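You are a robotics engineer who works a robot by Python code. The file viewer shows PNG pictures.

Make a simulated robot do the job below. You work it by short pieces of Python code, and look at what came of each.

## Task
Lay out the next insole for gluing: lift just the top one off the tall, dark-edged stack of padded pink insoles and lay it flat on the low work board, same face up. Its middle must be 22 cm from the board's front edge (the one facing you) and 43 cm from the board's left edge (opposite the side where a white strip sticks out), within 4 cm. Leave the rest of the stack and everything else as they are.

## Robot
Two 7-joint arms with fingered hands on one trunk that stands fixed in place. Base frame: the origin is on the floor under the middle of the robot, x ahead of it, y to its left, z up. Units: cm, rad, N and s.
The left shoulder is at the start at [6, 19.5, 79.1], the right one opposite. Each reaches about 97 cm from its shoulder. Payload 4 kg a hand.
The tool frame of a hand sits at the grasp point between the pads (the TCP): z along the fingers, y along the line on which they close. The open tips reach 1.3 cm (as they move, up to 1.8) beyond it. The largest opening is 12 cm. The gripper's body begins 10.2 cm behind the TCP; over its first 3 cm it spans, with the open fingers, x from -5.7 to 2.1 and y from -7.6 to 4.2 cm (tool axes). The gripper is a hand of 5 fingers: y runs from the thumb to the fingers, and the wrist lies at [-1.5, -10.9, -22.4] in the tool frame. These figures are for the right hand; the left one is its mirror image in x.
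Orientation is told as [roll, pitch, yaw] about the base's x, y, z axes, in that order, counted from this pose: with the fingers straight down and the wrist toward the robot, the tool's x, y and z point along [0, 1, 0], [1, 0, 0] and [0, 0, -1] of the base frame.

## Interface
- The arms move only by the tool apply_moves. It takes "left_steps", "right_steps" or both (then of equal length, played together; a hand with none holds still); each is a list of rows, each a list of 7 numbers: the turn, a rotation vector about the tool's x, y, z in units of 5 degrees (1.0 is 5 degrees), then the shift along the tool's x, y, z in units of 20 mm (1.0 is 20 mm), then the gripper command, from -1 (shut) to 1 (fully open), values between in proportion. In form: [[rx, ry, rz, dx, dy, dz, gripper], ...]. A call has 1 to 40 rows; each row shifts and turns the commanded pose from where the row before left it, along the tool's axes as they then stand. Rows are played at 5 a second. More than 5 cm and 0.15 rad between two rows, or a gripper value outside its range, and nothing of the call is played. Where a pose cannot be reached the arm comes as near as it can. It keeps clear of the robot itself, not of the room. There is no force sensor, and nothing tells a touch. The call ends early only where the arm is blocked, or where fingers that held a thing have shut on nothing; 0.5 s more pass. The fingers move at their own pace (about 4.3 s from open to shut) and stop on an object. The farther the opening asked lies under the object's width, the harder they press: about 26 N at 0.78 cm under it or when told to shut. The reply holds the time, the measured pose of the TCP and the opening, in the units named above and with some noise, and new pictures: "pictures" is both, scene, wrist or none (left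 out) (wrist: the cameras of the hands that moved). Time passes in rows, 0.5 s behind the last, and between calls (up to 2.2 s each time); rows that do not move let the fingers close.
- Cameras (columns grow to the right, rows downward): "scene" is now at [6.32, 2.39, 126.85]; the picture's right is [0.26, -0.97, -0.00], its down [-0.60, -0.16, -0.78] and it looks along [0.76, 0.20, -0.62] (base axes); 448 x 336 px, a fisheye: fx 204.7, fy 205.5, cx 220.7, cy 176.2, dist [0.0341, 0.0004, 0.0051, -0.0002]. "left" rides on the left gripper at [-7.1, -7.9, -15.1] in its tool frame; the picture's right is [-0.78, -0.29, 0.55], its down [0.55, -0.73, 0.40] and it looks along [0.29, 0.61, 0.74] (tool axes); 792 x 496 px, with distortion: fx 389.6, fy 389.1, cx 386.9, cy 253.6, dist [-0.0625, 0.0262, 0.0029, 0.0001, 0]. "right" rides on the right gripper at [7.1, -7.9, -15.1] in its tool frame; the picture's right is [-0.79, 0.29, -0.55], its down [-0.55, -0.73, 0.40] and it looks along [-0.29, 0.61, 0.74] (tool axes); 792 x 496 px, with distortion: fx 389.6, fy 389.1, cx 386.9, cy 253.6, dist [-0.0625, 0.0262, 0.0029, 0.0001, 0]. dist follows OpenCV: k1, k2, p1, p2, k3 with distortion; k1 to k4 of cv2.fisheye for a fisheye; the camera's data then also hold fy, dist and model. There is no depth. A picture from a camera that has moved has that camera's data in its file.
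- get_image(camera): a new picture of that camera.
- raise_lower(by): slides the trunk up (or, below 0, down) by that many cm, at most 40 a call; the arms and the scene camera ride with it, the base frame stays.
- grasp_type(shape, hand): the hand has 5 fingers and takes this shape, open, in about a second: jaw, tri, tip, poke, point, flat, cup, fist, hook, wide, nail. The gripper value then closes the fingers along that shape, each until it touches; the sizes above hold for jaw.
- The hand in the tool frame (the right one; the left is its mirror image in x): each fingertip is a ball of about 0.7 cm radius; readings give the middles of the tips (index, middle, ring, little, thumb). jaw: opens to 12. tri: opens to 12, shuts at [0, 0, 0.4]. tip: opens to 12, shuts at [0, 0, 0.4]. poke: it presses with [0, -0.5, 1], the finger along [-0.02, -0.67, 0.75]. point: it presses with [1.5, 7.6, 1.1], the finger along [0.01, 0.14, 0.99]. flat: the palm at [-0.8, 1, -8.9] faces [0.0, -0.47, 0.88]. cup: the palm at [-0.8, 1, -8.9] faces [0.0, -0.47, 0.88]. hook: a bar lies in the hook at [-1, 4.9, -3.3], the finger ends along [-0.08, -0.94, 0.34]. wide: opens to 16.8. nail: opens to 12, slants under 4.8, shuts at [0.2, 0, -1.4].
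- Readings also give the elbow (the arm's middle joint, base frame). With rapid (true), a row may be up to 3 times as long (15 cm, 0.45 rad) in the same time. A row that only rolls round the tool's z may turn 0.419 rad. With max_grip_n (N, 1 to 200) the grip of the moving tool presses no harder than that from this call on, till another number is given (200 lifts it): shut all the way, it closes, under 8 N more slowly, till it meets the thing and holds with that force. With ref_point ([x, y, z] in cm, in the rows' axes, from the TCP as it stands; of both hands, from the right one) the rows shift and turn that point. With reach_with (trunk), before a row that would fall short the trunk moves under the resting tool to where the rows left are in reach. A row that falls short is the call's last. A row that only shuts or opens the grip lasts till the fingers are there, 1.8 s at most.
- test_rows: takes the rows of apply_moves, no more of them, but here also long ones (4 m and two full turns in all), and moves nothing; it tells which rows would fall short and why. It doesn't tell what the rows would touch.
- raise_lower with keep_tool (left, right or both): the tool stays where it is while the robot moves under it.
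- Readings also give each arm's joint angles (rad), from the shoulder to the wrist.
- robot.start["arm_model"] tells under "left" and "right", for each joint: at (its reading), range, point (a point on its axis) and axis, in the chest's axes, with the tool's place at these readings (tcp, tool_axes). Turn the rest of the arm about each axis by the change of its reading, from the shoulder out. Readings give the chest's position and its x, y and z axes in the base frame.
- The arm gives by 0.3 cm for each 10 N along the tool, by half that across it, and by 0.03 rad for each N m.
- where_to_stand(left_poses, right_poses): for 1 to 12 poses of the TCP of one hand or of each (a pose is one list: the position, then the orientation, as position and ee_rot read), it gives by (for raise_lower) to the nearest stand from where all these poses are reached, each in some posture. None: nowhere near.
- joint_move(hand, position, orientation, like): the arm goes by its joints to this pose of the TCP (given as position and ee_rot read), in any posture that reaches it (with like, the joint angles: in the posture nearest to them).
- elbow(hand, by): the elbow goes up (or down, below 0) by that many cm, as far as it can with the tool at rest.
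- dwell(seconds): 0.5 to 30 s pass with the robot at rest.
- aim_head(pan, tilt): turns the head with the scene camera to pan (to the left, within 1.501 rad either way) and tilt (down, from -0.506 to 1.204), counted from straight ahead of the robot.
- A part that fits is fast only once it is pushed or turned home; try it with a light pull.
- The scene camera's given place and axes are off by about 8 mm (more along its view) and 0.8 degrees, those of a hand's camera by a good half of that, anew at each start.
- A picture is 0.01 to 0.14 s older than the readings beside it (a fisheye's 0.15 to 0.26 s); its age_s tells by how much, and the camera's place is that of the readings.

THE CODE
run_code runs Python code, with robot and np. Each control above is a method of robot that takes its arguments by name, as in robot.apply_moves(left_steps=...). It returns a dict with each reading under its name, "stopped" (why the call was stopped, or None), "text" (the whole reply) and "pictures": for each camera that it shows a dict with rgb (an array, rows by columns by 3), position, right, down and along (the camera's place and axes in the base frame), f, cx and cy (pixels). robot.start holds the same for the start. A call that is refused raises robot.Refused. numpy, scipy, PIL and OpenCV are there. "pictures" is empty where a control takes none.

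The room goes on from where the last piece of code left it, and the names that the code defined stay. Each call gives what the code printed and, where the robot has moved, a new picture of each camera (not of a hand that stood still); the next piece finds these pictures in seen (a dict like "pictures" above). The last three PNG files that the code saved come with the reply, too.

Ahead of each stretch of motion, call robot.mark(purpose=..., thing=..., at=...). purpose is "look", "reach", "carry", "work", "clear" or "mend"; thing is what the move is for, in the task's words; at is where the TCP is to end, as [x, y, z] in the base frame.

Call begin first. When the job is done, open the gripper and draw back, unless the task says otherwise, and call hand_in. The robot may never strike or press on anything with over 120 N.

Request:
begin()

```text
The code runs in /workdir/runs/start0.
t: 0.0
left_position: [62.42, 26.18, 65.74]
left_ee_rot: [0.0, 0.001, -0.001]
left_width: 11.96
left_shape: jaw
left_fingertips: [[-0.66, 6.72, 0.5], [1.09, 6.67, 0.51], [2.75, 6.74, -0.01], [4.26, 6.88, -1.9], [0.0, -6.74, 0.17]]
left_joint angles: [-0.417, 0.398, -0.564, 2.105, -1.274, 0.047, 1.103]
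left_elbow: [22.14, 25.54, 110.35]
right_position: [52.5, -31.08, 68.16]
right_ee_rot: [0.0, 0.001, -0.002]
right_width: 11.94
right_shape: jaw
right_fingertips: [[0.57, 6.73, 0.49], [-1.11, 6.71, 0.55], [-2.79, 6.65, 0.02], [-4.27, 6.9, -1.82], [0.01, -6.62, 0.21]]
right_joint angles: [0.197, 0.047, -0.014, 2.368, -1.454, 0.141, 1.072]
right_elbow: [11.51, -32.79, 111.75]
trunk travel left (down, up): [-21.3, 37.7]
chest position: [0.19, -0.09, 79.16]
chest axes: [[1.0, -0.0002, -0.0016], [0.0002, 1.0, 0.0002], [0.0016, -0.0002, 1.0]]
head pan, tilt: [0.26, 0.67]
at 0 s; pictures: scene, right, left
```

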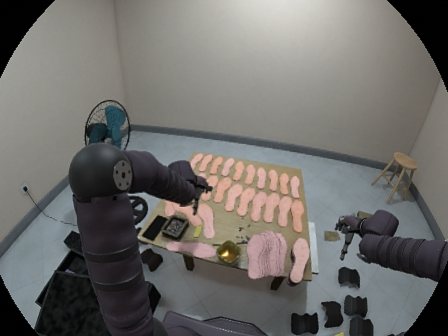

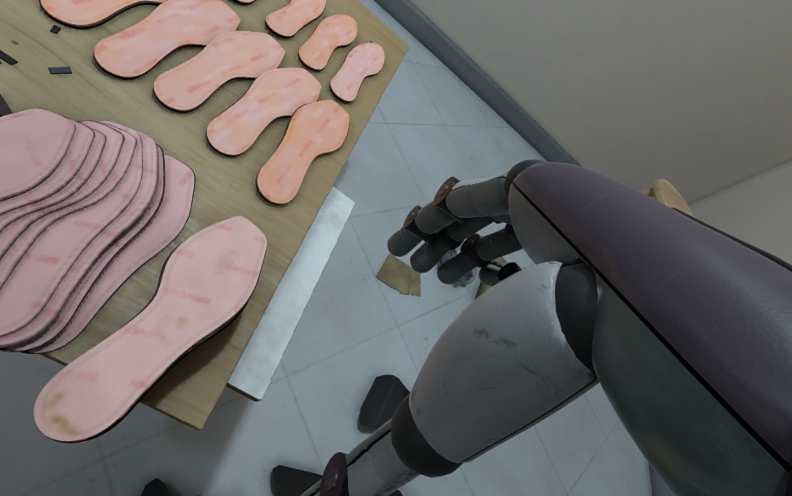

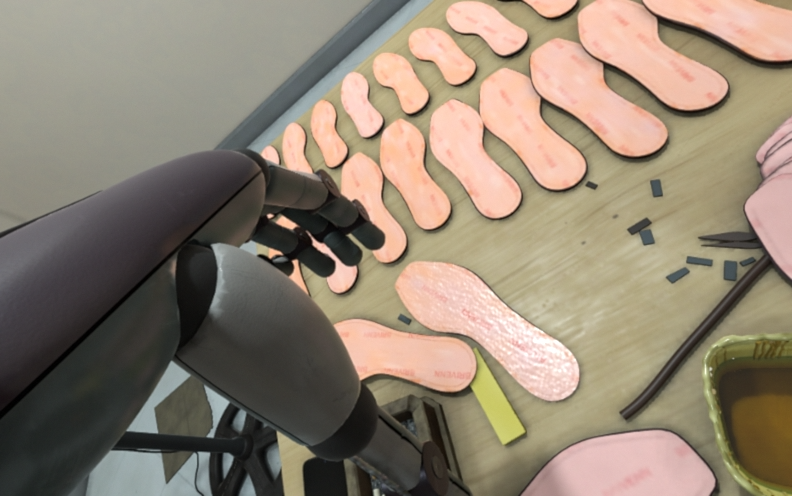

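```python
import cv2, pickle
from PIL import Image
S=robot.start
print(S.keys())
for k,p in S['pictures'].items():
    print(k,{a:(b if a!='rgb' else b.shape) for a,b in p.items()})
    Image.fromarray(p['rgb']).save(f'start_{k}.png')
print(S['arm_model'])
im=S['pictures']['scene']['rgb']
Image.fromarray(im[130:310,120:340]).resize((1320,1080),Image.BICUBIC).save('z.png')
```

```text
dict_keys(['stopped', 'text', 't', 'left_position', 'left_ee_rot', 'left_width', 'left_shape', 'left_fingertips', 'left_joint angles', 'left_elbow', 'right_position', 'right_ee_rot', 'right_width', 'right_shape', 'right_fingertips', 'right_joint angles', 'right_elbow', 'trunk travel left (down, up)', 'chest position', 'chest axes', 'head pan, tilt', 'pictures', 'arm_model'])
scene {'position': array([  6.32,   2.39, 126.85]), 'right': array([ 2.563e-01, -9.666e-01, -6.000e-04]), 'down': array([-0.6017, -0.1591, -0.7827]), 'along': array([ 0.7564,  0.201 , -0.6224]), 'f': 204.7, 'cx': 220.7, 'cy': 176.2, 'fy': 205.5, 'dist': array([ 0.0341,  0.0004,  0.0051, -0.0002]), 'model': 'fisheye', 'age_s': 0.212, 'rgb': (336, 448, 3)}
right {'position': array([ 44.51, -24.14,  83.15]), 'right': array([ 0.2928, -0.784 ,  0.5472]), 'down': array([-0.7338, -0.5513, -0.3972]), 'along': array([ 0.6131, -0.2853, -0.7367]), 'f': 389.6, 'cx': 386.9, 'cy': 253.6, 'fy': 389.1, 'dist': array([-0.0625,  0.0262,  0.0029,  0.0001,  0.    ]), 'model': 'radial', 'age_s': 0.095, 'rgb': (496, 792, 3)}
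left {'position': array([54.67, 18.97, 80.84]), 'right': array([-0.2927, -0.7841, -0.5472]), 'down': array([-0.7353,  0.5505, -0.3955]), 'along': array([ 0.6112,  0.2866, -0.7377]), 'f': 389.6, 'cx': 386.9, 'cy': 253.6, 'fy': 389.1, 'dist': array([-0.0625,  0.0262,  0.0029,  0.0001,  0.    ]), 'model': 'radial', 'age_s': 0.084, 'rgb': (496, 792, 3)}
{'left': {'at': [-0.41661, 0.39828, -0.56357, 2.10452, -1.27444, 0.04782, 1.10287], 'range': [[-2.25147, 2.25147], [-1.46608, 2.05949], [-2.56563, 2.56563], [0.03491, 2.56563], [-2.86234, 2.86234], [-2.00713, 2.00713], [-3.00197, 3.00197]], 'point': [[5.9, 13.78, -15.58], [5.87, 19.48, 0.03], [9.61, 21.26, 9.76], [21.82, 25.62, 31.07], [31.77, 25.78, 24.49], [51.3, 27.67, 9.15], [55.53, 27.67, 3.57]], 'axis': [[-0.0015, 0.3431, 0.9393], [0.4052, 0.8589, -0.3131], [-0.3533, -0.1688, -0.9202], [-0.1079, 0.9844, -0.1391], [-0.6204, 0.0427, 0.7832], [0.7115, 0.4508, 0.539], [-0.6039, 0.0001, 0.7971]], 'slides': [False, False, False, False, False, False, False], 'tcp': [62.22, 26.17, -13.19], 'tool_axes': [[0.0003, 1.0, 0.0001], [1.0, -0.0003, 0.0026], [0.0026, 0.0001, -1.0]]}, 'right': {'at': [0.19792, 0.04677, -0.01326, 2.36754, -1.45438, 0.14172, 1.07146], 'range': [[-2.25147, 2.25147], [-1.46608, 2.05949], [-2.56563, 2.56563], [0.03491, 2.56563], [-2.86234, 2.86234], [-2.00713, 2.00713], [-3.00197, 3.00197]], 'point': [[5.9, -13.75, -15.57], [5.87, -19.45, 0.04], [6.34, -23.16, 9.93], [11.12, -32.49, 32.56], [21.23, -32.49, 26.25], [41.44, -32.6, 11.67], [45.66, -32.6, 6.09]], 'axis': [[0.0015, 0.3427, -0.9395], [0.1961, 0.9211, 0.3363], [0.0443, -0.351, 0.9354], [0.2091, 0.9188, 0.3348], [0.6512, 0.1246, -0.7486], [-0.7003, 0.4788, -0.5294], [0.6033, 0.0006, -0.7975]], 'slides': [False, False, False, False, False, False, False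], 'tcp': [52.34, -31.09, -10.67], 'tool_axes': [[-0.0004, 1.0, 0.0004], [1.0, 0.0004, 0.0019], [0.0019, 0.0004, -1.0]]}}
at 0 s; pictures: start_right.png, start_left.png, z.png
```

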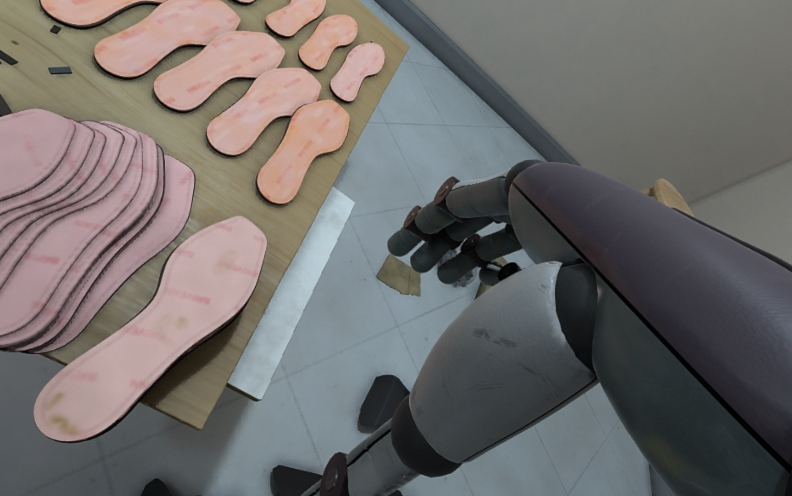

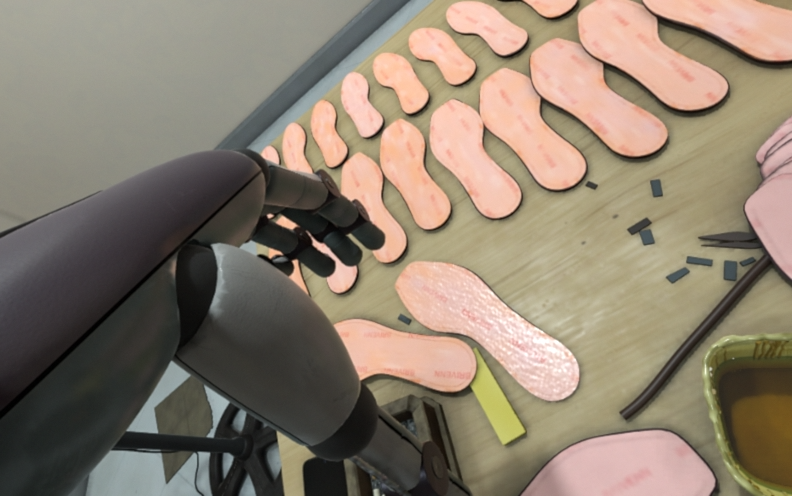

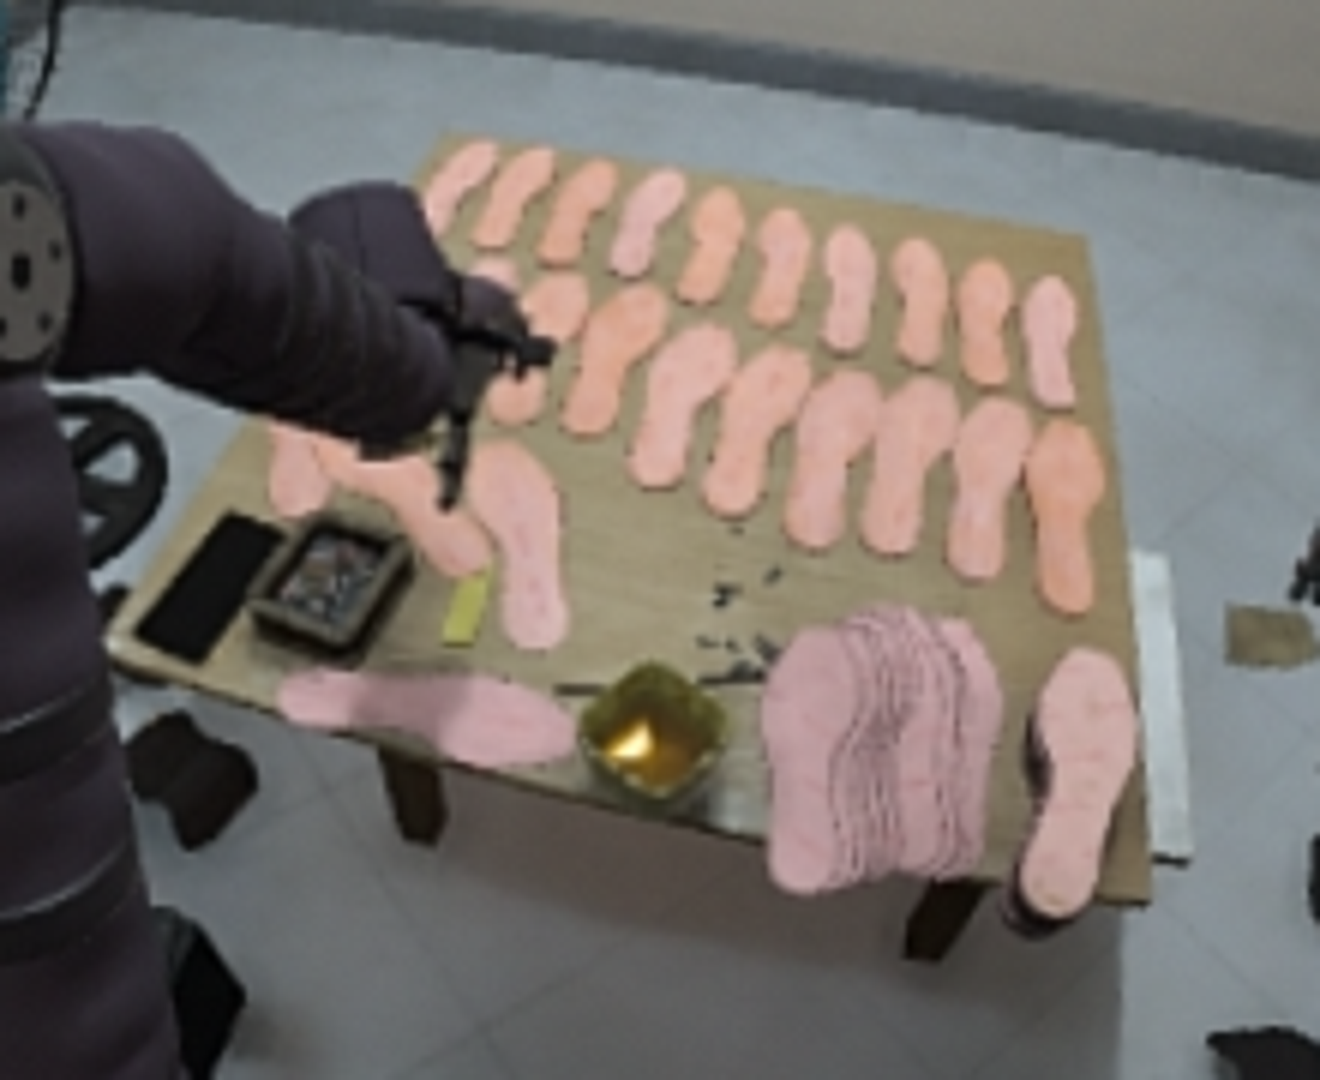

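```python
def Kof(p): return np.array([[p['f'],0,p['cx']],[0,p.get('fy',p['f']),p['cy']],[0,0,1.]])
def Rof(p):
    R=np.array([p['right'],p['down'],p['along']],float).T
    u,s,vt=np.linalg.svd(R); return u@vt
def ray(p,uv):
    uv=np.array(uv,float).reshape(-1,1,2)
    if p['model']=='fisheye':
        n=cv2.fisheye.undistortPoints(uv,Kof(p),np.array(p['dist'],float))
    else:
        n=cv2.undistortPointsIter(uv,Kof(p),np.array(p['dist'],float),None,None,(3,100,1e-9))
    n=n.reshape(-1,2)
    d=np.c_[n,np.ones(len(n))]@Rof(p).T
    return d/np.linalg.norm(d,axis=1)[:,None]
def proj(p,X):
    X=np.array(X,float).reshape(-1,3)
    Xc=(X-np.array(p['position']))@Rof(p)
    if p['model']=='fisheye':
        uv,_=cv2.fisheye.projectPoints(Xc.reshape(-1,1,3),np.zeros(3),np.zeros(3),Kof(p),np.array(p['dist'],float))
    else:
        uv,_=cv2.projectPoints(Xc.reshape(-1,1,3),np.zeros(3),np.zeros(3),Kof(p),np.array(p['dist'],float))
    uv=uv.reshape(-1,2); uv[Xc[:,2]<=0.01]=-1e4
    return uv
def onz(p,uv,z):
    d=ray(p,uv); o=np.array(p['position'])
    return o+d*((z-o[2])/d[:,2])[:,None]
def tri(obs):
    A=np.zeros((3,3));b=np.zeros(3);L=[]
    for p,uv in obs:
        d=ray(p,uv)[0];o=np.array(p['position']);M=np.eye(3)-np.outer(d,d);A+=M;b+=M@o;L.append((M,o))
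    X=np.linalg.solve(A,b)
    return X,[float(np.linalg.norm(M@(X-o))) for M,o in L]
def crop(p,x0,y0,x1,y1,s,name,gamma=1.0,grid=0):
    im=p['rgb'] if isinstance(p,dict) else p
    c=im[y0:y1,x0:x1].astype(np.float32)
    c=cv2.resize(c,None,fx=s,fy=s,interpolation=cv2.INTER_CUBIC)
    c=(255*(np.clip(c,0,255)/255)**gamma).astype(np.uint8)
    if grid:
        for x in range((x0//grid+1)*grid,x1,grid):
            X=int((x-x0+.5)*s); cv2.line(c,(X,0),(X,10),(255,255,0),1); cv2.putText(c,str(x),(X-12,22),0,.4,(255,255,0),1)
            for y in range((y0//grid+1)*grid,y1,grid):
                cv2.circle(c,(X,int((y-y0+.5)*s)),1,(0,255,255),-1)
        for y in range((y0//grid+1)*grid,y1,grid):
            Y=int((y-y0+.5)*s); cv2.line(c,(0,Y),(10,Y),(255,255,0),1); cv2.putText(c,str(y),(12,Y+4),0,.4,(255,255,0),1)
    Image.fromarray(c).save(name)
np.set_printoptions(precision=2,suppress=True)
P0=S['pictures']; sc,rc,lc=P0['scene'],P0['right'],P0['left']
def avg(cam,n=8):
    ps=[robot.get_image(camera=cam)['pictures'][cam] for i in range(n)]
    q=dict(ps[-1]); q['rgb']=np.mean([p['rgb'].astype(np.float32) for p in ps],axis=0)
    for k in ('position','right','down','along'): q[k]=np.mean([p[k] for p in ps],axis=0)
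    return q
sc=avg('scene');rc=avg('right',4);lc=avg('left',4)
crop(sc,235,215,330,295,12,'a.png',0.8,10)
crop(rc,0,90,400,496,3,'b.png',0.8,50)
crop(sc,125,140,250,275,8,'c.png',0.8,10)
```

```text
at 0 s; pictures: a.png, b.png, c.png
```

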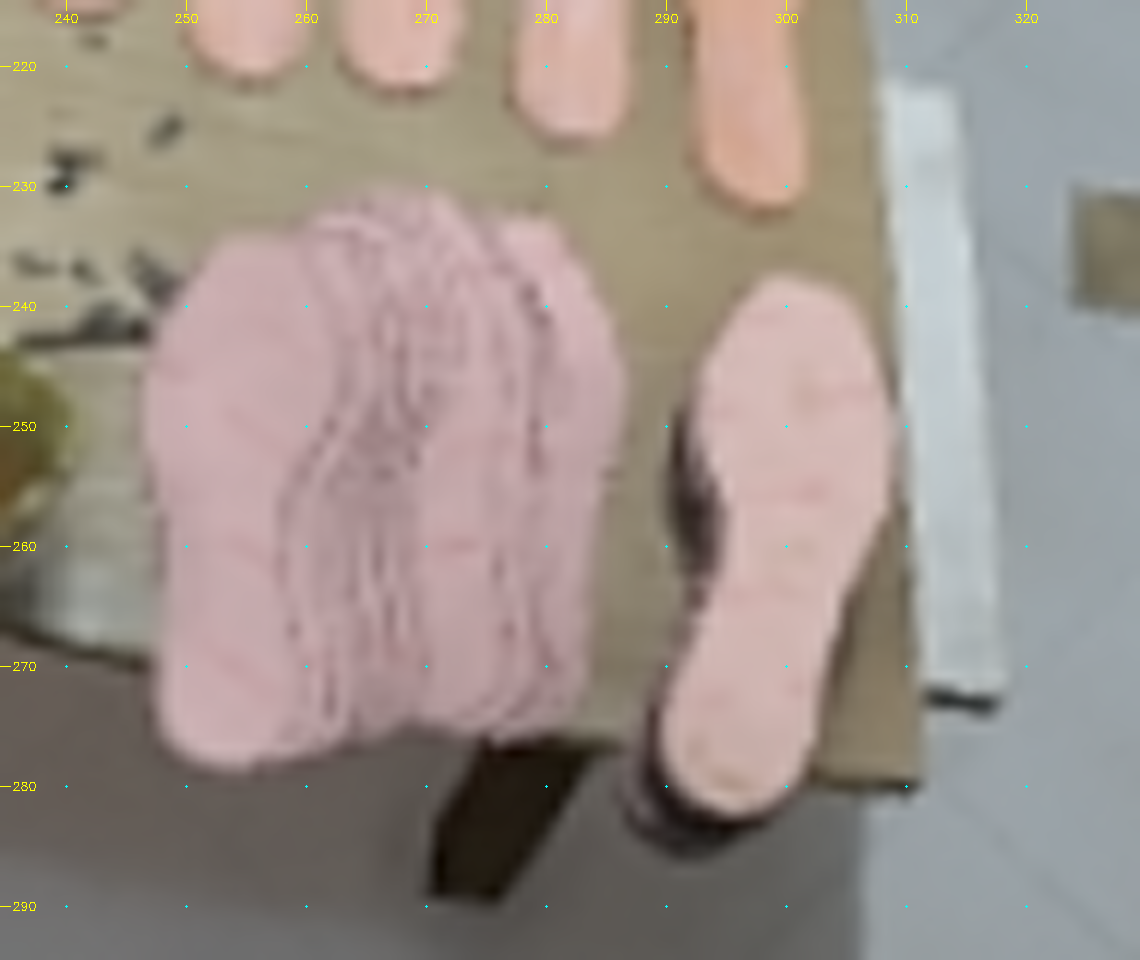

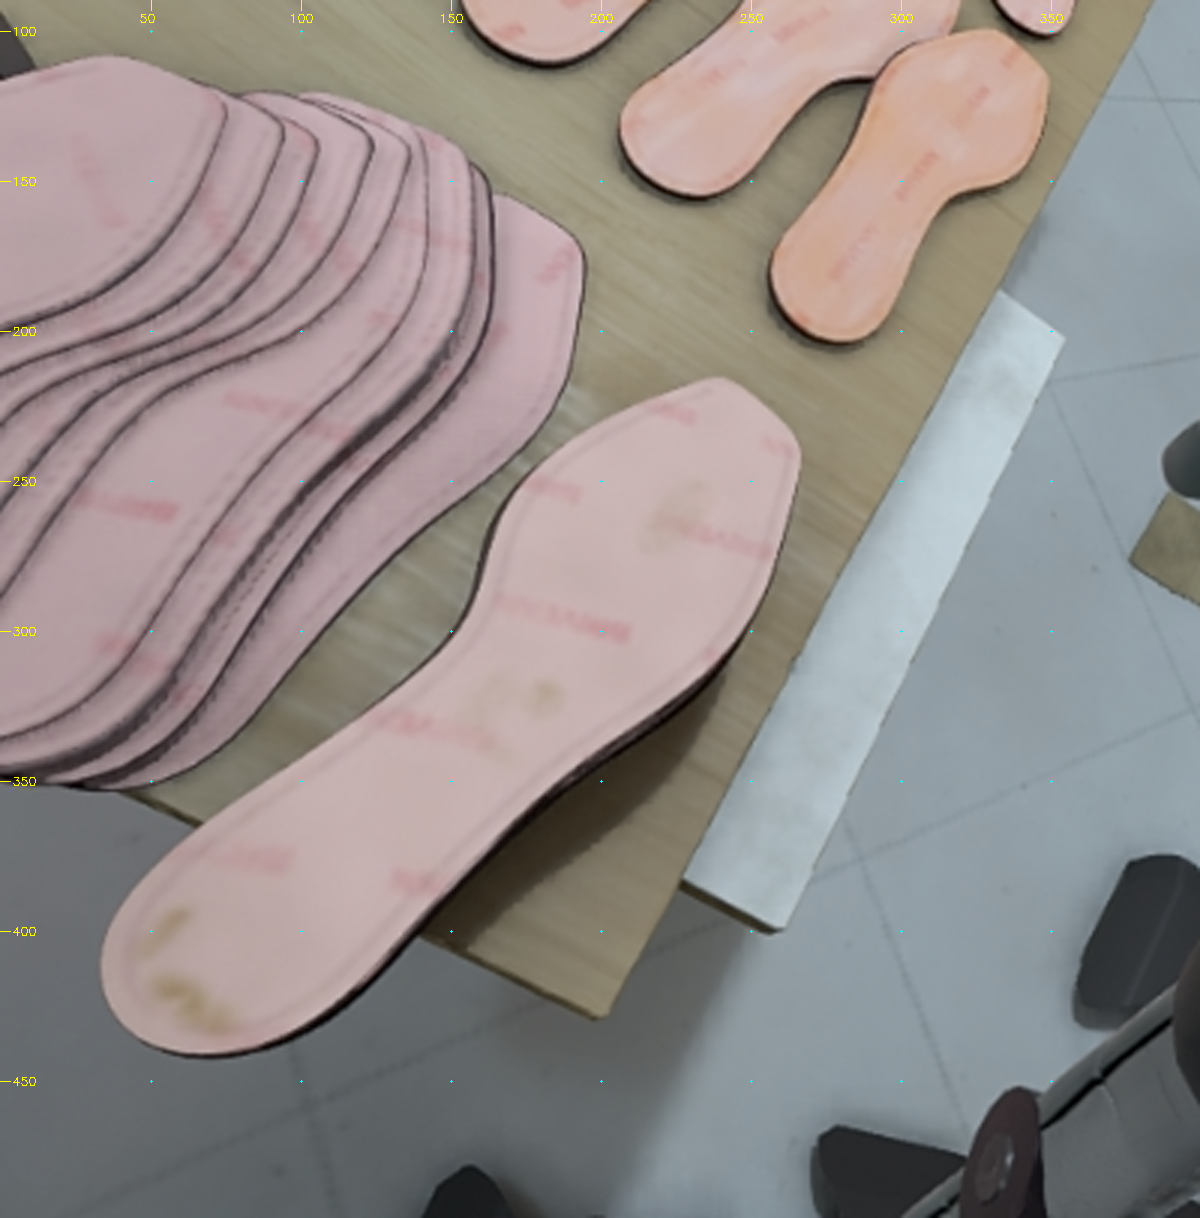

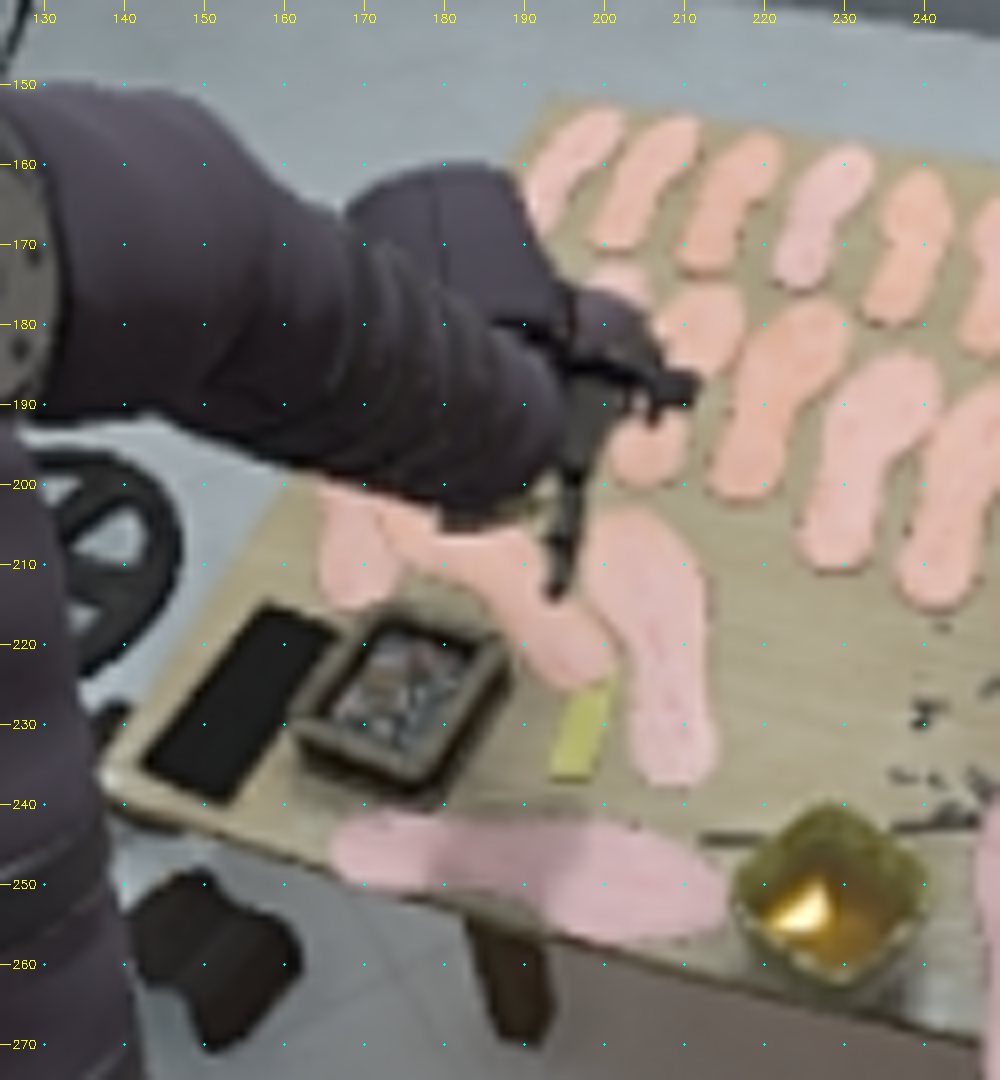

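```python
for n,o in dict(FR=[(sc,(311,279.5)),(rc,(202,428))],BR=[(sc,(301,169.5)),(rc,(409,47))],s1=[(sc,(314,222)),(rc,(354,202))],s2=[(sc,(318.3,272.3)),(rc,(260,399))],
 sr1=[(lc,(656,187)),(rc,(60,70))],sr2=[(lc,(591,185)),(rc,(55,29))],sr1b=[(sc,(248.3,225)),(rc,(60,70))],sr1c=[(sc,(248.3,225)),(lc,(656,187))],
 yel=[(sc,(193,236.8)),(lc,(504,444))],yel2=[(sc,(198,236.8)),(lc,(525,432))],
 toeL=[(sc,(298.5,237.3)),(rc,(240,215))],toeR=[(sc,(304.5,239)),(rc,(266,238))],heel=[(sc,(295,282.5)),(rc,(42,432))],stain=[(sc,(295.5,280)),(rc,(62,422))]).items():
    print(n,*tri(o))
```

```text
FR [ 49.91 -29.53  38.85] [0.5571754655951491, 0.5571754655951537]
BR [138.9  -26.68  37.77] [0.5235204958822528, 0.5235204958822682]
s1 [ 92.03 -34.23  32.54] [0.01129023632470235, 0.011290236324720284]
s2 [ 54.98 -33.76  37.51] [0.4789155423186193, 0.4789155423186305]
sr1 [75.43  4.64 39.57] [0.09879864995237525, 0.09879864995238648]
sr2 [80.01  9.   39.46] [0.03888835425857333, 0.03888835425855579]
sr1b [76.41  5.53 38.34] [0.1845849884485608, 0.18458498844857674]
sr1c [74.47  5.35 41.34] [0.1903492940643145, 0.19034929406434134]
yel [60.48 31.11 40.07] [0.2674964547709551, 0.2674964547709512]
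yel2 [60.45 28.36 41.3 ] [0.1920453631858329, 0.1920453631858285]
toeL [ 69.99 -21.06  43.43] [0.20075022870300188, 0.20075022870298537]
toeR [ 70.54 -24.83  41.76] [0.3955509424227842, 0.3955509424227785]
heel [ 44.48 -19.54  45.47] [0.010396254818704412, 0.01039625481870979]
stain [ 45.61 -19.94  45.26] [0.26455677695245705, 0.2645567769524641]
at 0 s; pictures: none, as the robot has not moved
```

```python
def ortho(p,z,x0,x1,y0,y1,s,grid=5,gamma=0.9):
    xs=np.arange(x1,x0,-1/s); ys=np.arange(y1,y0,-1/s)
    X,Y=np.meshgrid(xs,ys,indexing='ij')
    P=np.c_[X.ravel(),Y.ravel(),np.full(X.size,z)]
    uv=proj(p,P).reshape(X.shape+(2,)).astype(np.float32)
    im=cv2.remap(p['rgb'].astype(np.float32),uv[...,0],uv[...,1],cv2.INTER_CUBIC)
    im=(255*(np.clip(im,0,255)/255)**gamma).astype(np.uint8)
    if grid:
        for x in range(int(np.ceil(x0/grid))*grid,int(x1)+1,grid):
            r=int(round((x1-x)*s)); cv2.putText(im,str(x),(2,r+4),0,.4,(255,255,0),1)
            for y in range(int(np.ceil(y0/grid))*grid,int(y1)+1,grid):
                c=int(round((y1-y)*s)); cv2.circle(im,(c,r),1,(0,0,255),-1)
        for y in range(int(np.ceil(y0/grid))*grid,int(y1)+1,grid):
            c=int(round((y1-y)*s)); cv2.putText(im,str(y),(c-8,12),0,.4,(255,255,0),1)
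    return im
for n,p in (('a',sc),('b',rc),('c',lc)):
    Image.fromarray(ortho(p,39.5,35,145,-40,70,9)).save(n+'.png')
```

```text
at 0 s; pictures: a.png, b.png, c.png
```

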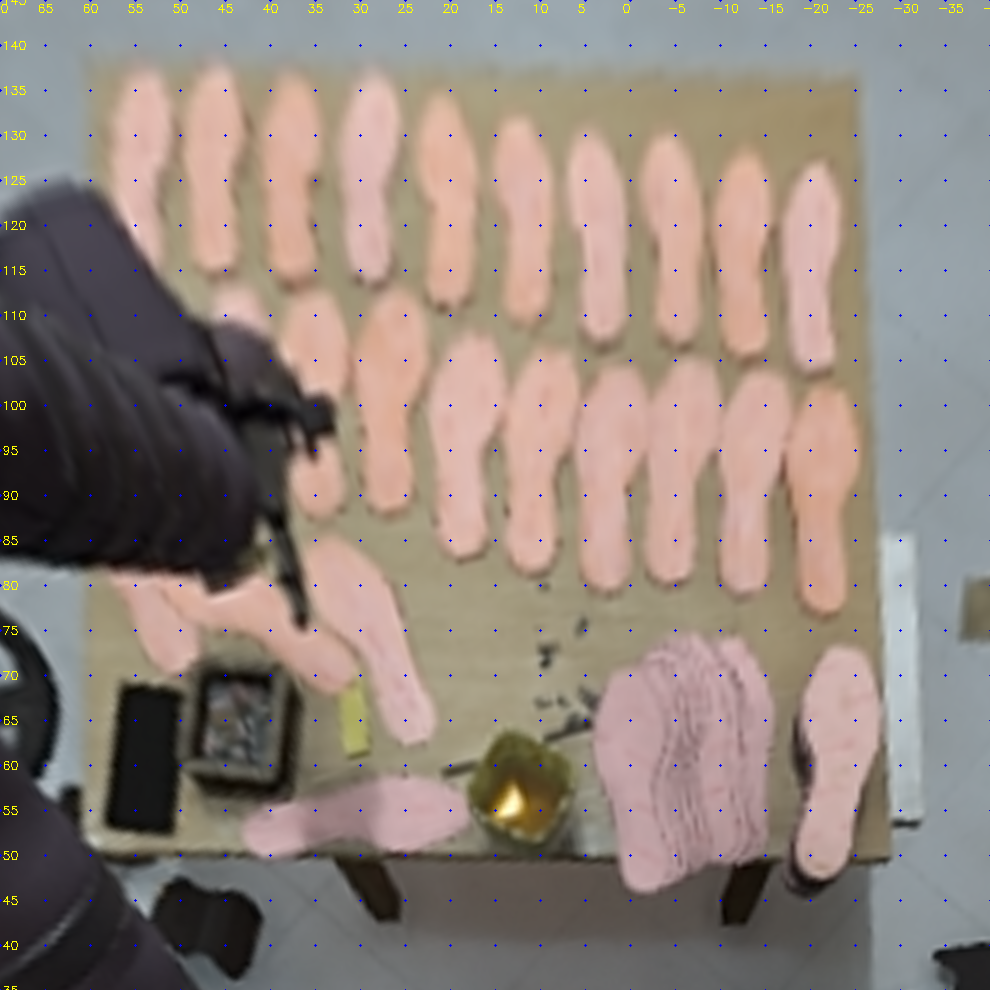

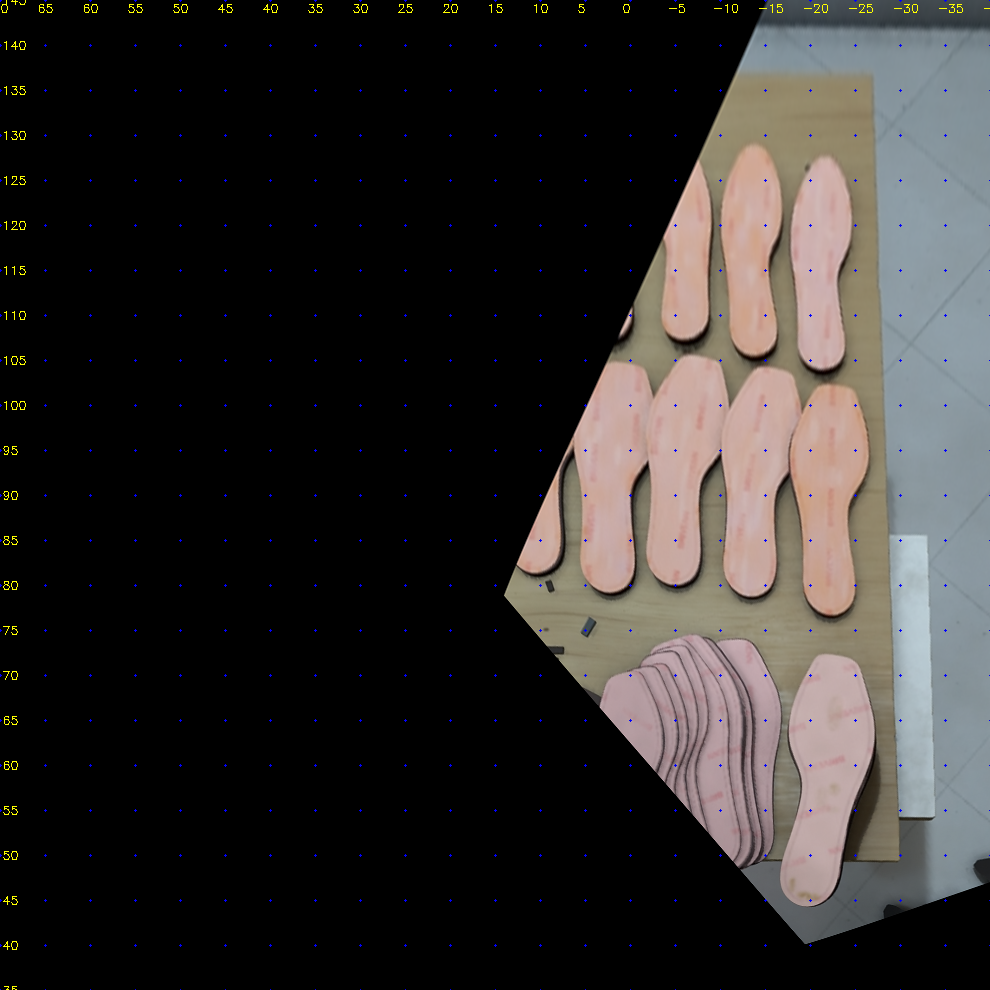

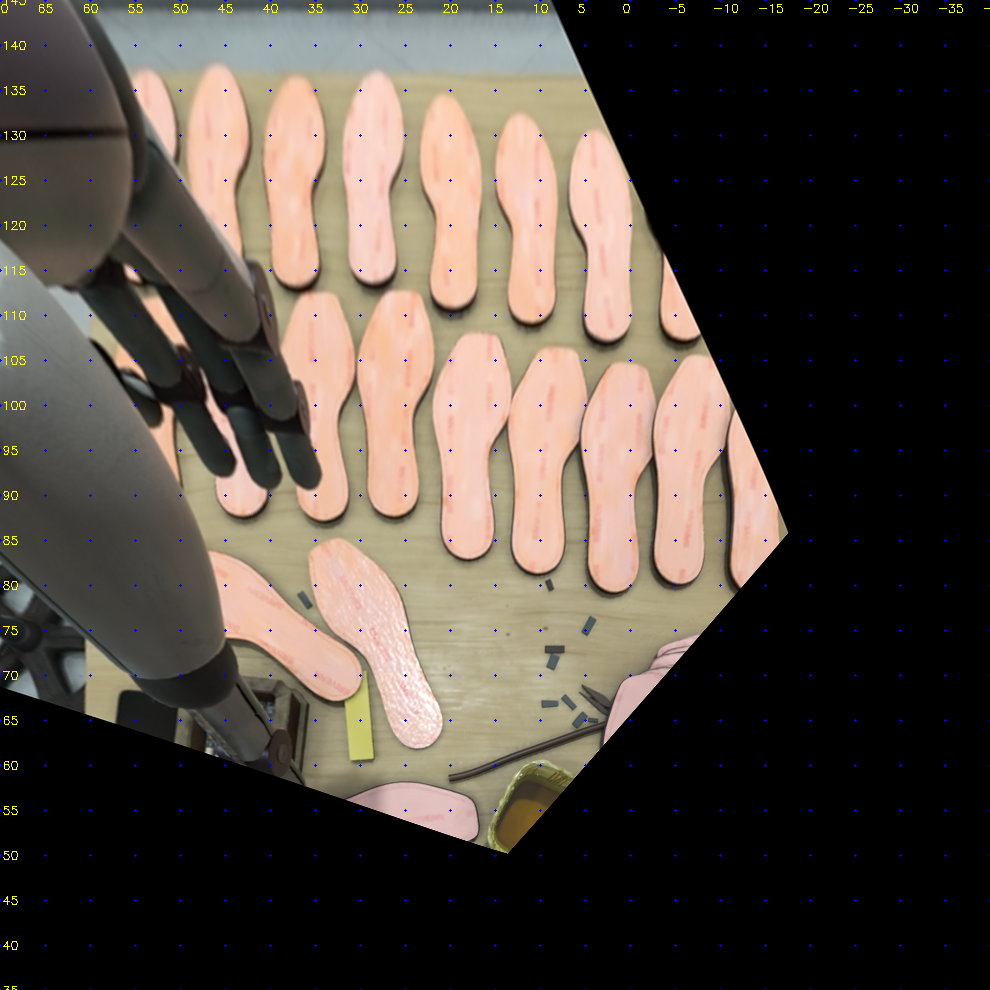

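```python
from scipy.spatial.transform import Rotation as Rot, Slerp
R0=np.array([[0,1,0],[1,0,0],[0,0,-1.]]).T
def Rtool(e): return Rot.from_euler('xyz',e).as_matrix()@R0
def eul(R): return Rot.from_matrix(R@R0.T).as_euler('xyz')
def pinkmask(im,seed,th=14):
    im=im.astype(np.float32)
    m=((im[...,0]-im[...,1]>th)&(im[...,2]>im[...,1]-22)&(im[...,0]>140)).astype(np.uint8)
    m=cv2.morphologyEx(m,cv2.MORPH_OPEN,np.ones((3,3),np.uint8))
    n,l=cv2.connectedComponents(m); m=(l==l[seed[1],seed[0]]).astype(np.uint8)
    m=cv2.morphologyEx(m,cv2.MORPH_CLOSE,np.ones((7,7),np.uint8))
    c=max(cv2.findContours(m,cv2.RETR_EXTERNAL,cv2.CHAIN_APPROX_NONE)[0],key=len).reshape(-1,2)
    return c
cr=pinkmask(rc['rgb'],(200,280)); cs=pinkmask(sc['rgb'],(300,255))
for z in (42,43,44,45,46):
    out=[]
    for p,c in ((rc,cr),(sc,cs)):
        W=onz(p,c,z)[:,:2].astype(np.float32); M=cv2.moments(W)
        out.append((round(M['m10']/M['m00'],2),round(M['m01']/M['m00'],2),round(M['m00'],1),round(np.degrees(.5*np.arctan2(2*M['mu11'],M['mu20']-M['mu02'])),1),np.round(cv2.minAreaRect(W)[1],1)))
    print(z,out)
Image.fromarray(np.hstack([ortho(rc,44.5,42,74,-30,-12,30,2),ortho(sc,44.5,42,74,-30,-12,30,2)])).save('a.png')
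Image.fromarray(ortho(lc,39.5,50,95,-2,40,24,2)).save('b.png')
print(robot.where_to_stand(right_poses=[[54,-31,56,0,0,1.4],[56,-21.5,45.5,0,0,1.4],[56,-21.5,56,0,0,1.4],[70,17,50,0,0,1.95],[70,17,41,0,0,1.95]])['text'])
```

```text
42 [(58.33, -21.86, 167.8, np.float64(-7.4), array([ 8.9, 26.5])), (59.93, -22.3, 144.9, np.float64(-6.6), array([ 8.5, 24.8]))]
43 [(58.0, -21.91, 159.7, np.float64(-7.4), array([ 8.7, 25.9])), (59.3, -22.01, 141.5, np.float64(-6.6), array([ 8.4, 24.5]))]
44 [(57.66, -21.97, 151.9, np.float64(-7.4), array([ 8.5, 25.2])), (58.66, -21.72, 138.1, np.float64(-6.6), array([ 8.3, 24.2]))]
45 [(57.32, -22.02, 144.2, np.float64(-7.4), array([ 8.3, 24.6])), (58.03, -21.43, 134.8, np.float64(-6.6), array([ 8.2, 23.9]))]
46 [(56.99, -22.08, 136.7, np.float64(-7.4), array([ 8., 24.])), (57.4, -21.14, 131.5, np.float64(-6.6), array([ 8.1, 23.6]))]
by: None
at 0 s; pictures: scene, a.png, b.png
```

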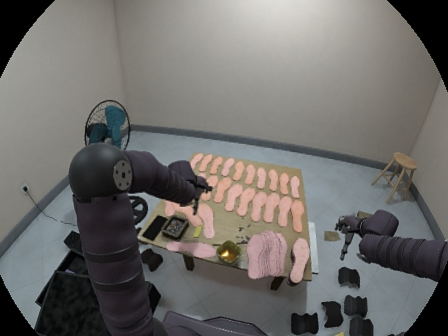

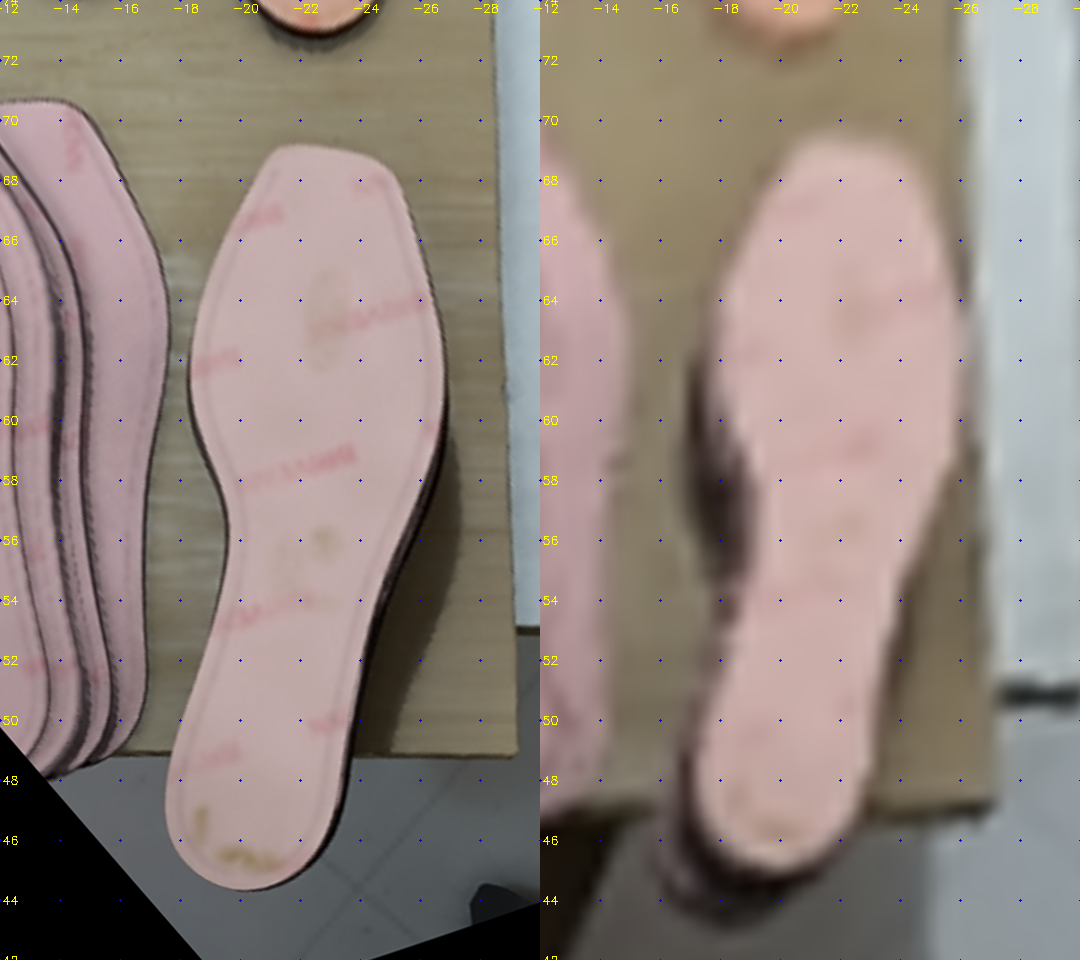

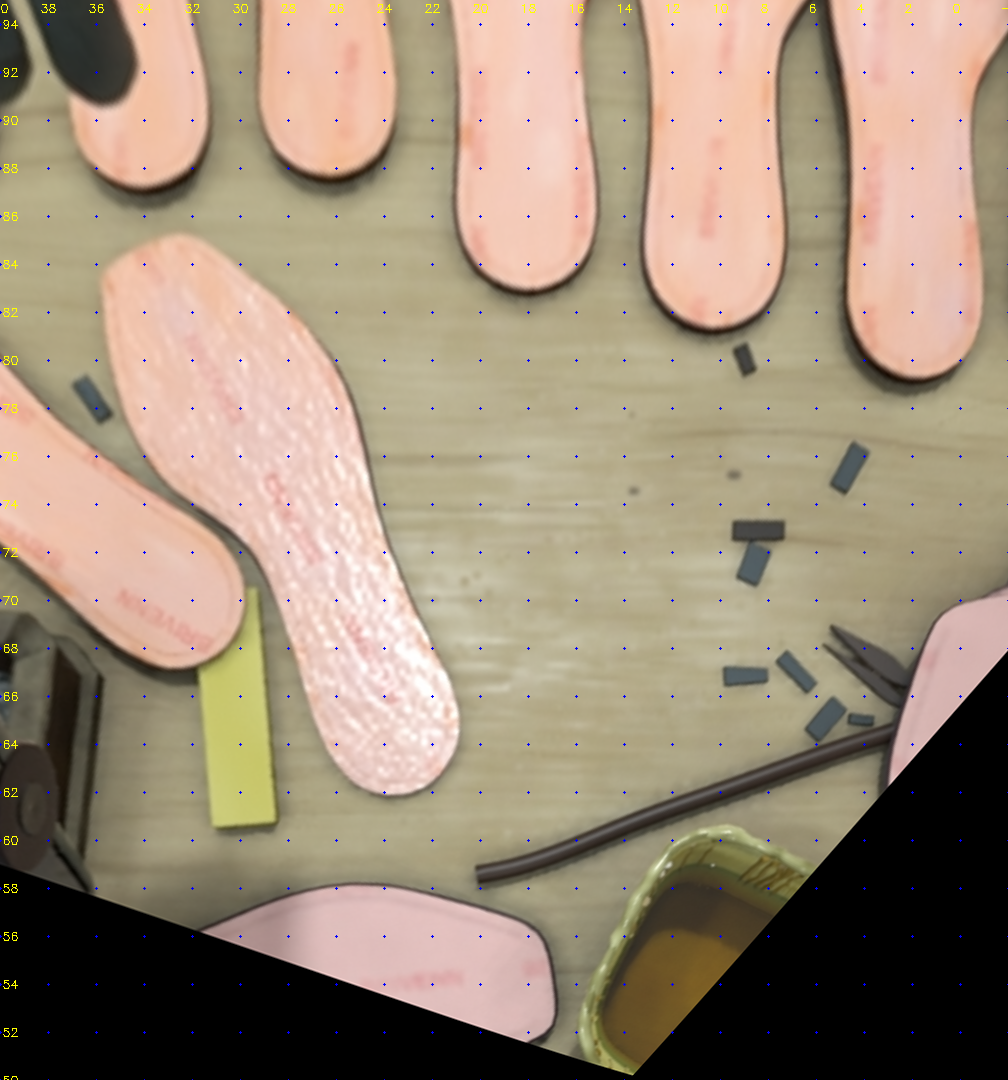

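```python
from scipy.ndimage import distance_transform_edt, map_coordinates
s=10; X1,Y1=95,40
o=ortho(lc,39.6,50,X1,-2,Y1,s,0,1.0).astype(np.float32)
obs=((o[...,0]-o[...,1]>24)|(o.mean(2)<105)|(o[...,0]>232)).astype(np.uint8)
obs=cv2.morphologyEx(obs,cv2.MORPH_OPEN,np.ones((3,3),np.uint8))
D=(distance_transform_edt(1-obs)-distance_transform_edt(obs))/s
W=onz(rc,cr,45)[:,:2]; M=cv2.moments(W.astype(np.float32)); c0=np.array([M['m10'],M['m01']])/M['m00']
shape=(W-c0)[::4]
def r2(a): return np.array([[np.cos(a),-np.sin(a)],[np.sin(a),np.cos(a)]])
def clear(x,y,a):
    Q=shape@r2(a).T+[x,y]
    return map_coordinates(D,[(X1-Q[:,0])*s,(Y1-Q[:,1])*s],order=1).min()
res=[]
for a in range(-180,180,5):
    b=max((clear(x,y,np.radians(a)),x,y) for x in np.arange(68.5,75.2,.25) for y in np.arange(14.5,21,.25) if np.hypot(x-71.7,y-17.5)<3.2)
    if b[0]>-0.3: print(a,np.round(b,2))
    res.append((b,a))
for yaw in (1.2,1.4,1.6,1.8,2.0,-1.2,-1.7):
    for P in ([56,-21.5,45.5],[72,17,41]):
        print(yaw,P,'R',robot.where_to_stand(right_poses=[P+[0,0,yaw]])['text'],'L',robot.where_to_stand(left_poses=[P+[0,0,yaw]])['text'])
```

```text
-150 [ 0.19 71.75 18.75]
-145 [ 0.64 72.5  18.75]
-140 [ 0.68 73.75 18.5 ]
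-135 [ 0.19 72.5  16.  ]
-130 [ 0.14 73.   16.75]
-5 [-0.28 71.75 16.5 ]
20 [-0.12 72.75 19.75]
25 [ 0.04 73.   19.25]
30 [ 0.15 73.5  18.75]
35 [ 0.29 73.75 18.25]
40 [ 0.31 74.   17.75]
45 [ 0.14 74.   16.25]
50 [ 0.12 74.75 17.  ]
55 [-0.12 73.75 16.  ]
1.2 [56, -21.5, 45.5] R by: 0.0 L by: None
1.2 [72, 17, 41] R by: -20.0 L by: -10.0
1.4 [56, -21.5, 45.5] R by: 0.0 L by: None
1.4 [72, 17, 41] R by: None L by: -10.0
1.6 [56, -21.5, 45.5] R by: 0.0 L by: None
1.6 [72, 17, 41] R by: None L by: -10.0
1.8 [56, -21.5, 45.5] R by: 0.0 L by: None
1.8 [72, 17, 41] R by: None L by: -10.0
2.0 [56, -21.5, 45.5] R by: 0.0 L by: None
2.0 [72, 17, 41] R by: None L by: None
-1.2 [56, -21.5, 45.5] R by: 0.0 L by: 0.0
-1.2 [72, 17, 41] R by: None L by: -10.0
-1.7 [56, -21.5, 45.5] R by: 0.0 L by: -10.0
-1.7 [72, 17, 41] R by: None L by: None
at 0 s; pictures: scene
```

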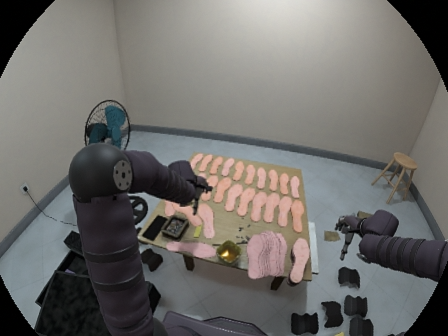

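```python
from scipy.optimize import least_squares
AM=S['arm_model']
def fk(h,q,chest):
    m=AM[h]; R=np.eye(3); t=np.zeros(3); pts=[]
    for i in range(7):
        a=np.array(m['axis'][i]); a/=np.linalg.norm(a); p=np.array(m['point'][i])
        pts.append(R@p+t+chest)
        Ri=Rot.from_rotvec(a*(q[i]-m['at'][i])).as_matrix()
        t=R@(p-Ri@p)+t; R=R@Ri
    return R@np.array(m['tcp'])+t+chest, R@np.array(m['tool_axes']).T, np.array(pts)
def ik(h,P,R,q0,chest,w=0.05):
    rg=np.array(AM[h]['range'])
    def f(q):
        p,r,_=fk(h,q,chest); return np.r_[p-P,30*Rot.from_matrix(r@R.T).as_rotvec(),w*(q-q0)]
    s=least_squares(f,np.clip(q0,rg[:,0]+.03,rg[:,1]-.03),bounds=(rg[:,0]+.02,rg[:,1]-.02))
    return s.x,np.linalg.norm(s.fun[:6])
def path(p0,Ra,way,step=3.0,astep=0.12):
    out=[]
    for p1,Rb in way:
        p1=np.array(p1,float); rv=Rot.from_matrix(Ra.T@Rb).as_rotvec()
        n=int(max(1,np.ceil(np.linalg.norm(p1-p0)/step),np.ceil(np.linalg.norm(rv)/astep)))
        for i in range(1,n+1): out.append((p0+(p1-p0)*i/n,Ra@Rot.from_rotvec(rv*i/n).as_matrix()))
        p0,Ra=p1,Rb
    return out
def rows(p0,Ra,poses,g):
    g=np.broadcast_to(g,len(poses)); out=[]
    for (p1,Rb),gi in zip(poses,g):
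        out.append([float(v) for v in np.r_[np.degrees(Rot.from_matrix(Ra.T@Rb).as_rotvec())/5,Ra.T@(p1-p0)/2,gi]]); p0,Ra=p1,Rb
    return out
pL=np.array(S['left_position']); RL=Rtool(S['left_ee_rot'])
way=[([57,-8,56],Rtool([0,0,-1.4])),([55.5,-21.8,45.6],Rtool([0,0,-1.78])),([55.5,-21.8,53],Rtool([0,0,-1.78])),([72,17,50],Rtool([0,0,-1.15])),([72,17,41],Rtool([0,0,-1.15]))]
for dz in (0,-5,-10,-15):
    q=np.array(AM['left']['at']); ch=np.array(S['chest position'])+[0,0,dz]; p,R=pL,RL
    for w_ in way:
        for P_,R_ in path(p,R,[w_],6,.3): q,e=ik('left',P_,R_,q,ch)
        p,R=np.array(w_[0],float),w_[1]
        print(dz,w_[0],q,round(e,2),fk('left',q,ch)[2][3])
ps=path(pL,RL,way,10,.4)
print(len(ps),robot.test_rows(left_steps=rows(pL,RL,ps,1))['text'])
o=ortho(lc,39.6,55,90,2,37,28,2)
for a,x,y,col in ((35,73.75,18.25,(255,0,0)),(25,73,19.25,(0,0,255))):
    Q=shape@r2(np.radians(a)).T+[x,y]
    cv2.polylines(o,[np.c_[(37-Q[:,1])*28,(90-Q[:,0])*28].astype(np.int32)],True,col,1)
Image.fromarray(o).save('a.png')
```

```text
0 [57, -8, 56] [-0.54  0.86 -0.39  1.86 -1.98 -0.59  0.99] 0.0 [ 31.59  13.64 103.08]
0 [55.5, -21.8, 45.6] [-0.6   1.3  -0.33  1.41 -2.08 -0.74  0.98] 0.0 [35.54  3.99 91.41]
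0 [55.5, -21.8, 53] [-0.67  1.16 -0.39  1.46 -2.14 -0.82  1.08] 0.0 [33.47  4.55 96.05]
0 [72, 17, 50] [-0.12  1.09 -0.59  1.35 -2.02 -0.9   1.03] 0.0 [38.73 22.18 92.63]
0 [72, 17, 41] [-0.03  1.26 -0.53  1.25 -1.94 -0.84  0.94] 0.0 [40.61 22.72 86.33]
-5 [57, -8, 56] [ 0.18  0.88  0.81  1.81 -0.74  0.54 -0.45] 0.0 [34.87 28.74 92.57]
-5 [55.5, -21.8, 45.6] [-0.03  1.35  0.85  1.42 -0.84  0.72 -0.75] 0.0 [40.87 17.62 80.59]
-5 [55.5, -21.8, 53] [-0.04  1.24  0.92  1.43 -0.79  0.81 -0.72] 0.0 [40.   18.38 84.33]
-5 [72, 17, 50] [ 0.53  1.09  0.89  1.31 -0.7   0.82 -0.84] 0.0 [35.31 37.38 82.93]
-5 [72, 17, 41] [ 0.55  1.23  0.84  1.26 -0.76  0.73 -0.9 ] 0.0 [36.63 36.95 77.8 ]
-10 [57, -8, 56] [ 0.04  0.75  0.69  1.73 -0.42  0.6  -0.64] 0.0 [32.24 26.3  92.05]
-10 [55.5, -21.8, 45.6] [-0.14  1.2   0.73  1.39 -0.56  0.73 -0.87] 0.0 [39.24 16.07 81.18]
-10 [55.5, -21.8, 53] [-0.16  1.11  0.79  1.37 -0.52  0.84 -0.83] 0.0 [37.89 16.67 84.51]
-10 [72, 17, 50] [ 0.41  0.95  0.72  1.26 -0.43  0.85 -0.96] 0.0 [34.84 34.78 82.98]
-10 [72, 17, 41] [ 0.43  1.08  0.68  1.25 -0.47  0.73 -1.01] 0.0 [36.55 34.94 78.38]
-15 [57, -8, 56] [-0.11  0.65  0.53  1.63 -0.18  0.7  -0.78] 0.0 [29.62 24.06 90.24]
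-15 [55.5, -21.8, 45.6] [-0.25  1.09  0.61  1.34 -0.32  0.78 -0.98] 0.0 [37.08 14.45 80.59]
-15 [55.5, -21.8, 53] [-0.28  1.    0.65  1.29 -0.29  0.91 -0.93] 0.0 [35.49 14.85 83.39]
-15 [72, 17, 50] [ 0.27  0.85  0.53  1.18 -0.2   0.92 -1.05] 0.0 [34.16 31.95 81.75]
-15 [72, 17, 41] [ 0.31  0.97  0.51  1.22 -0.22  0.79 -1.11] 0.0 [36.02 32.49 77.85]
13 every row is in reach
left fingertips at the last pose, as now bent (base frame): [[74.2, 10.6, 40.6], [75.7, 11.3, 40.6], [77.3, 11.9, 41.1], [78.7, 12.5, 42.9], [69.2, 23.1, 40.9]]
at 0 s; pictures: scene, a.png
```

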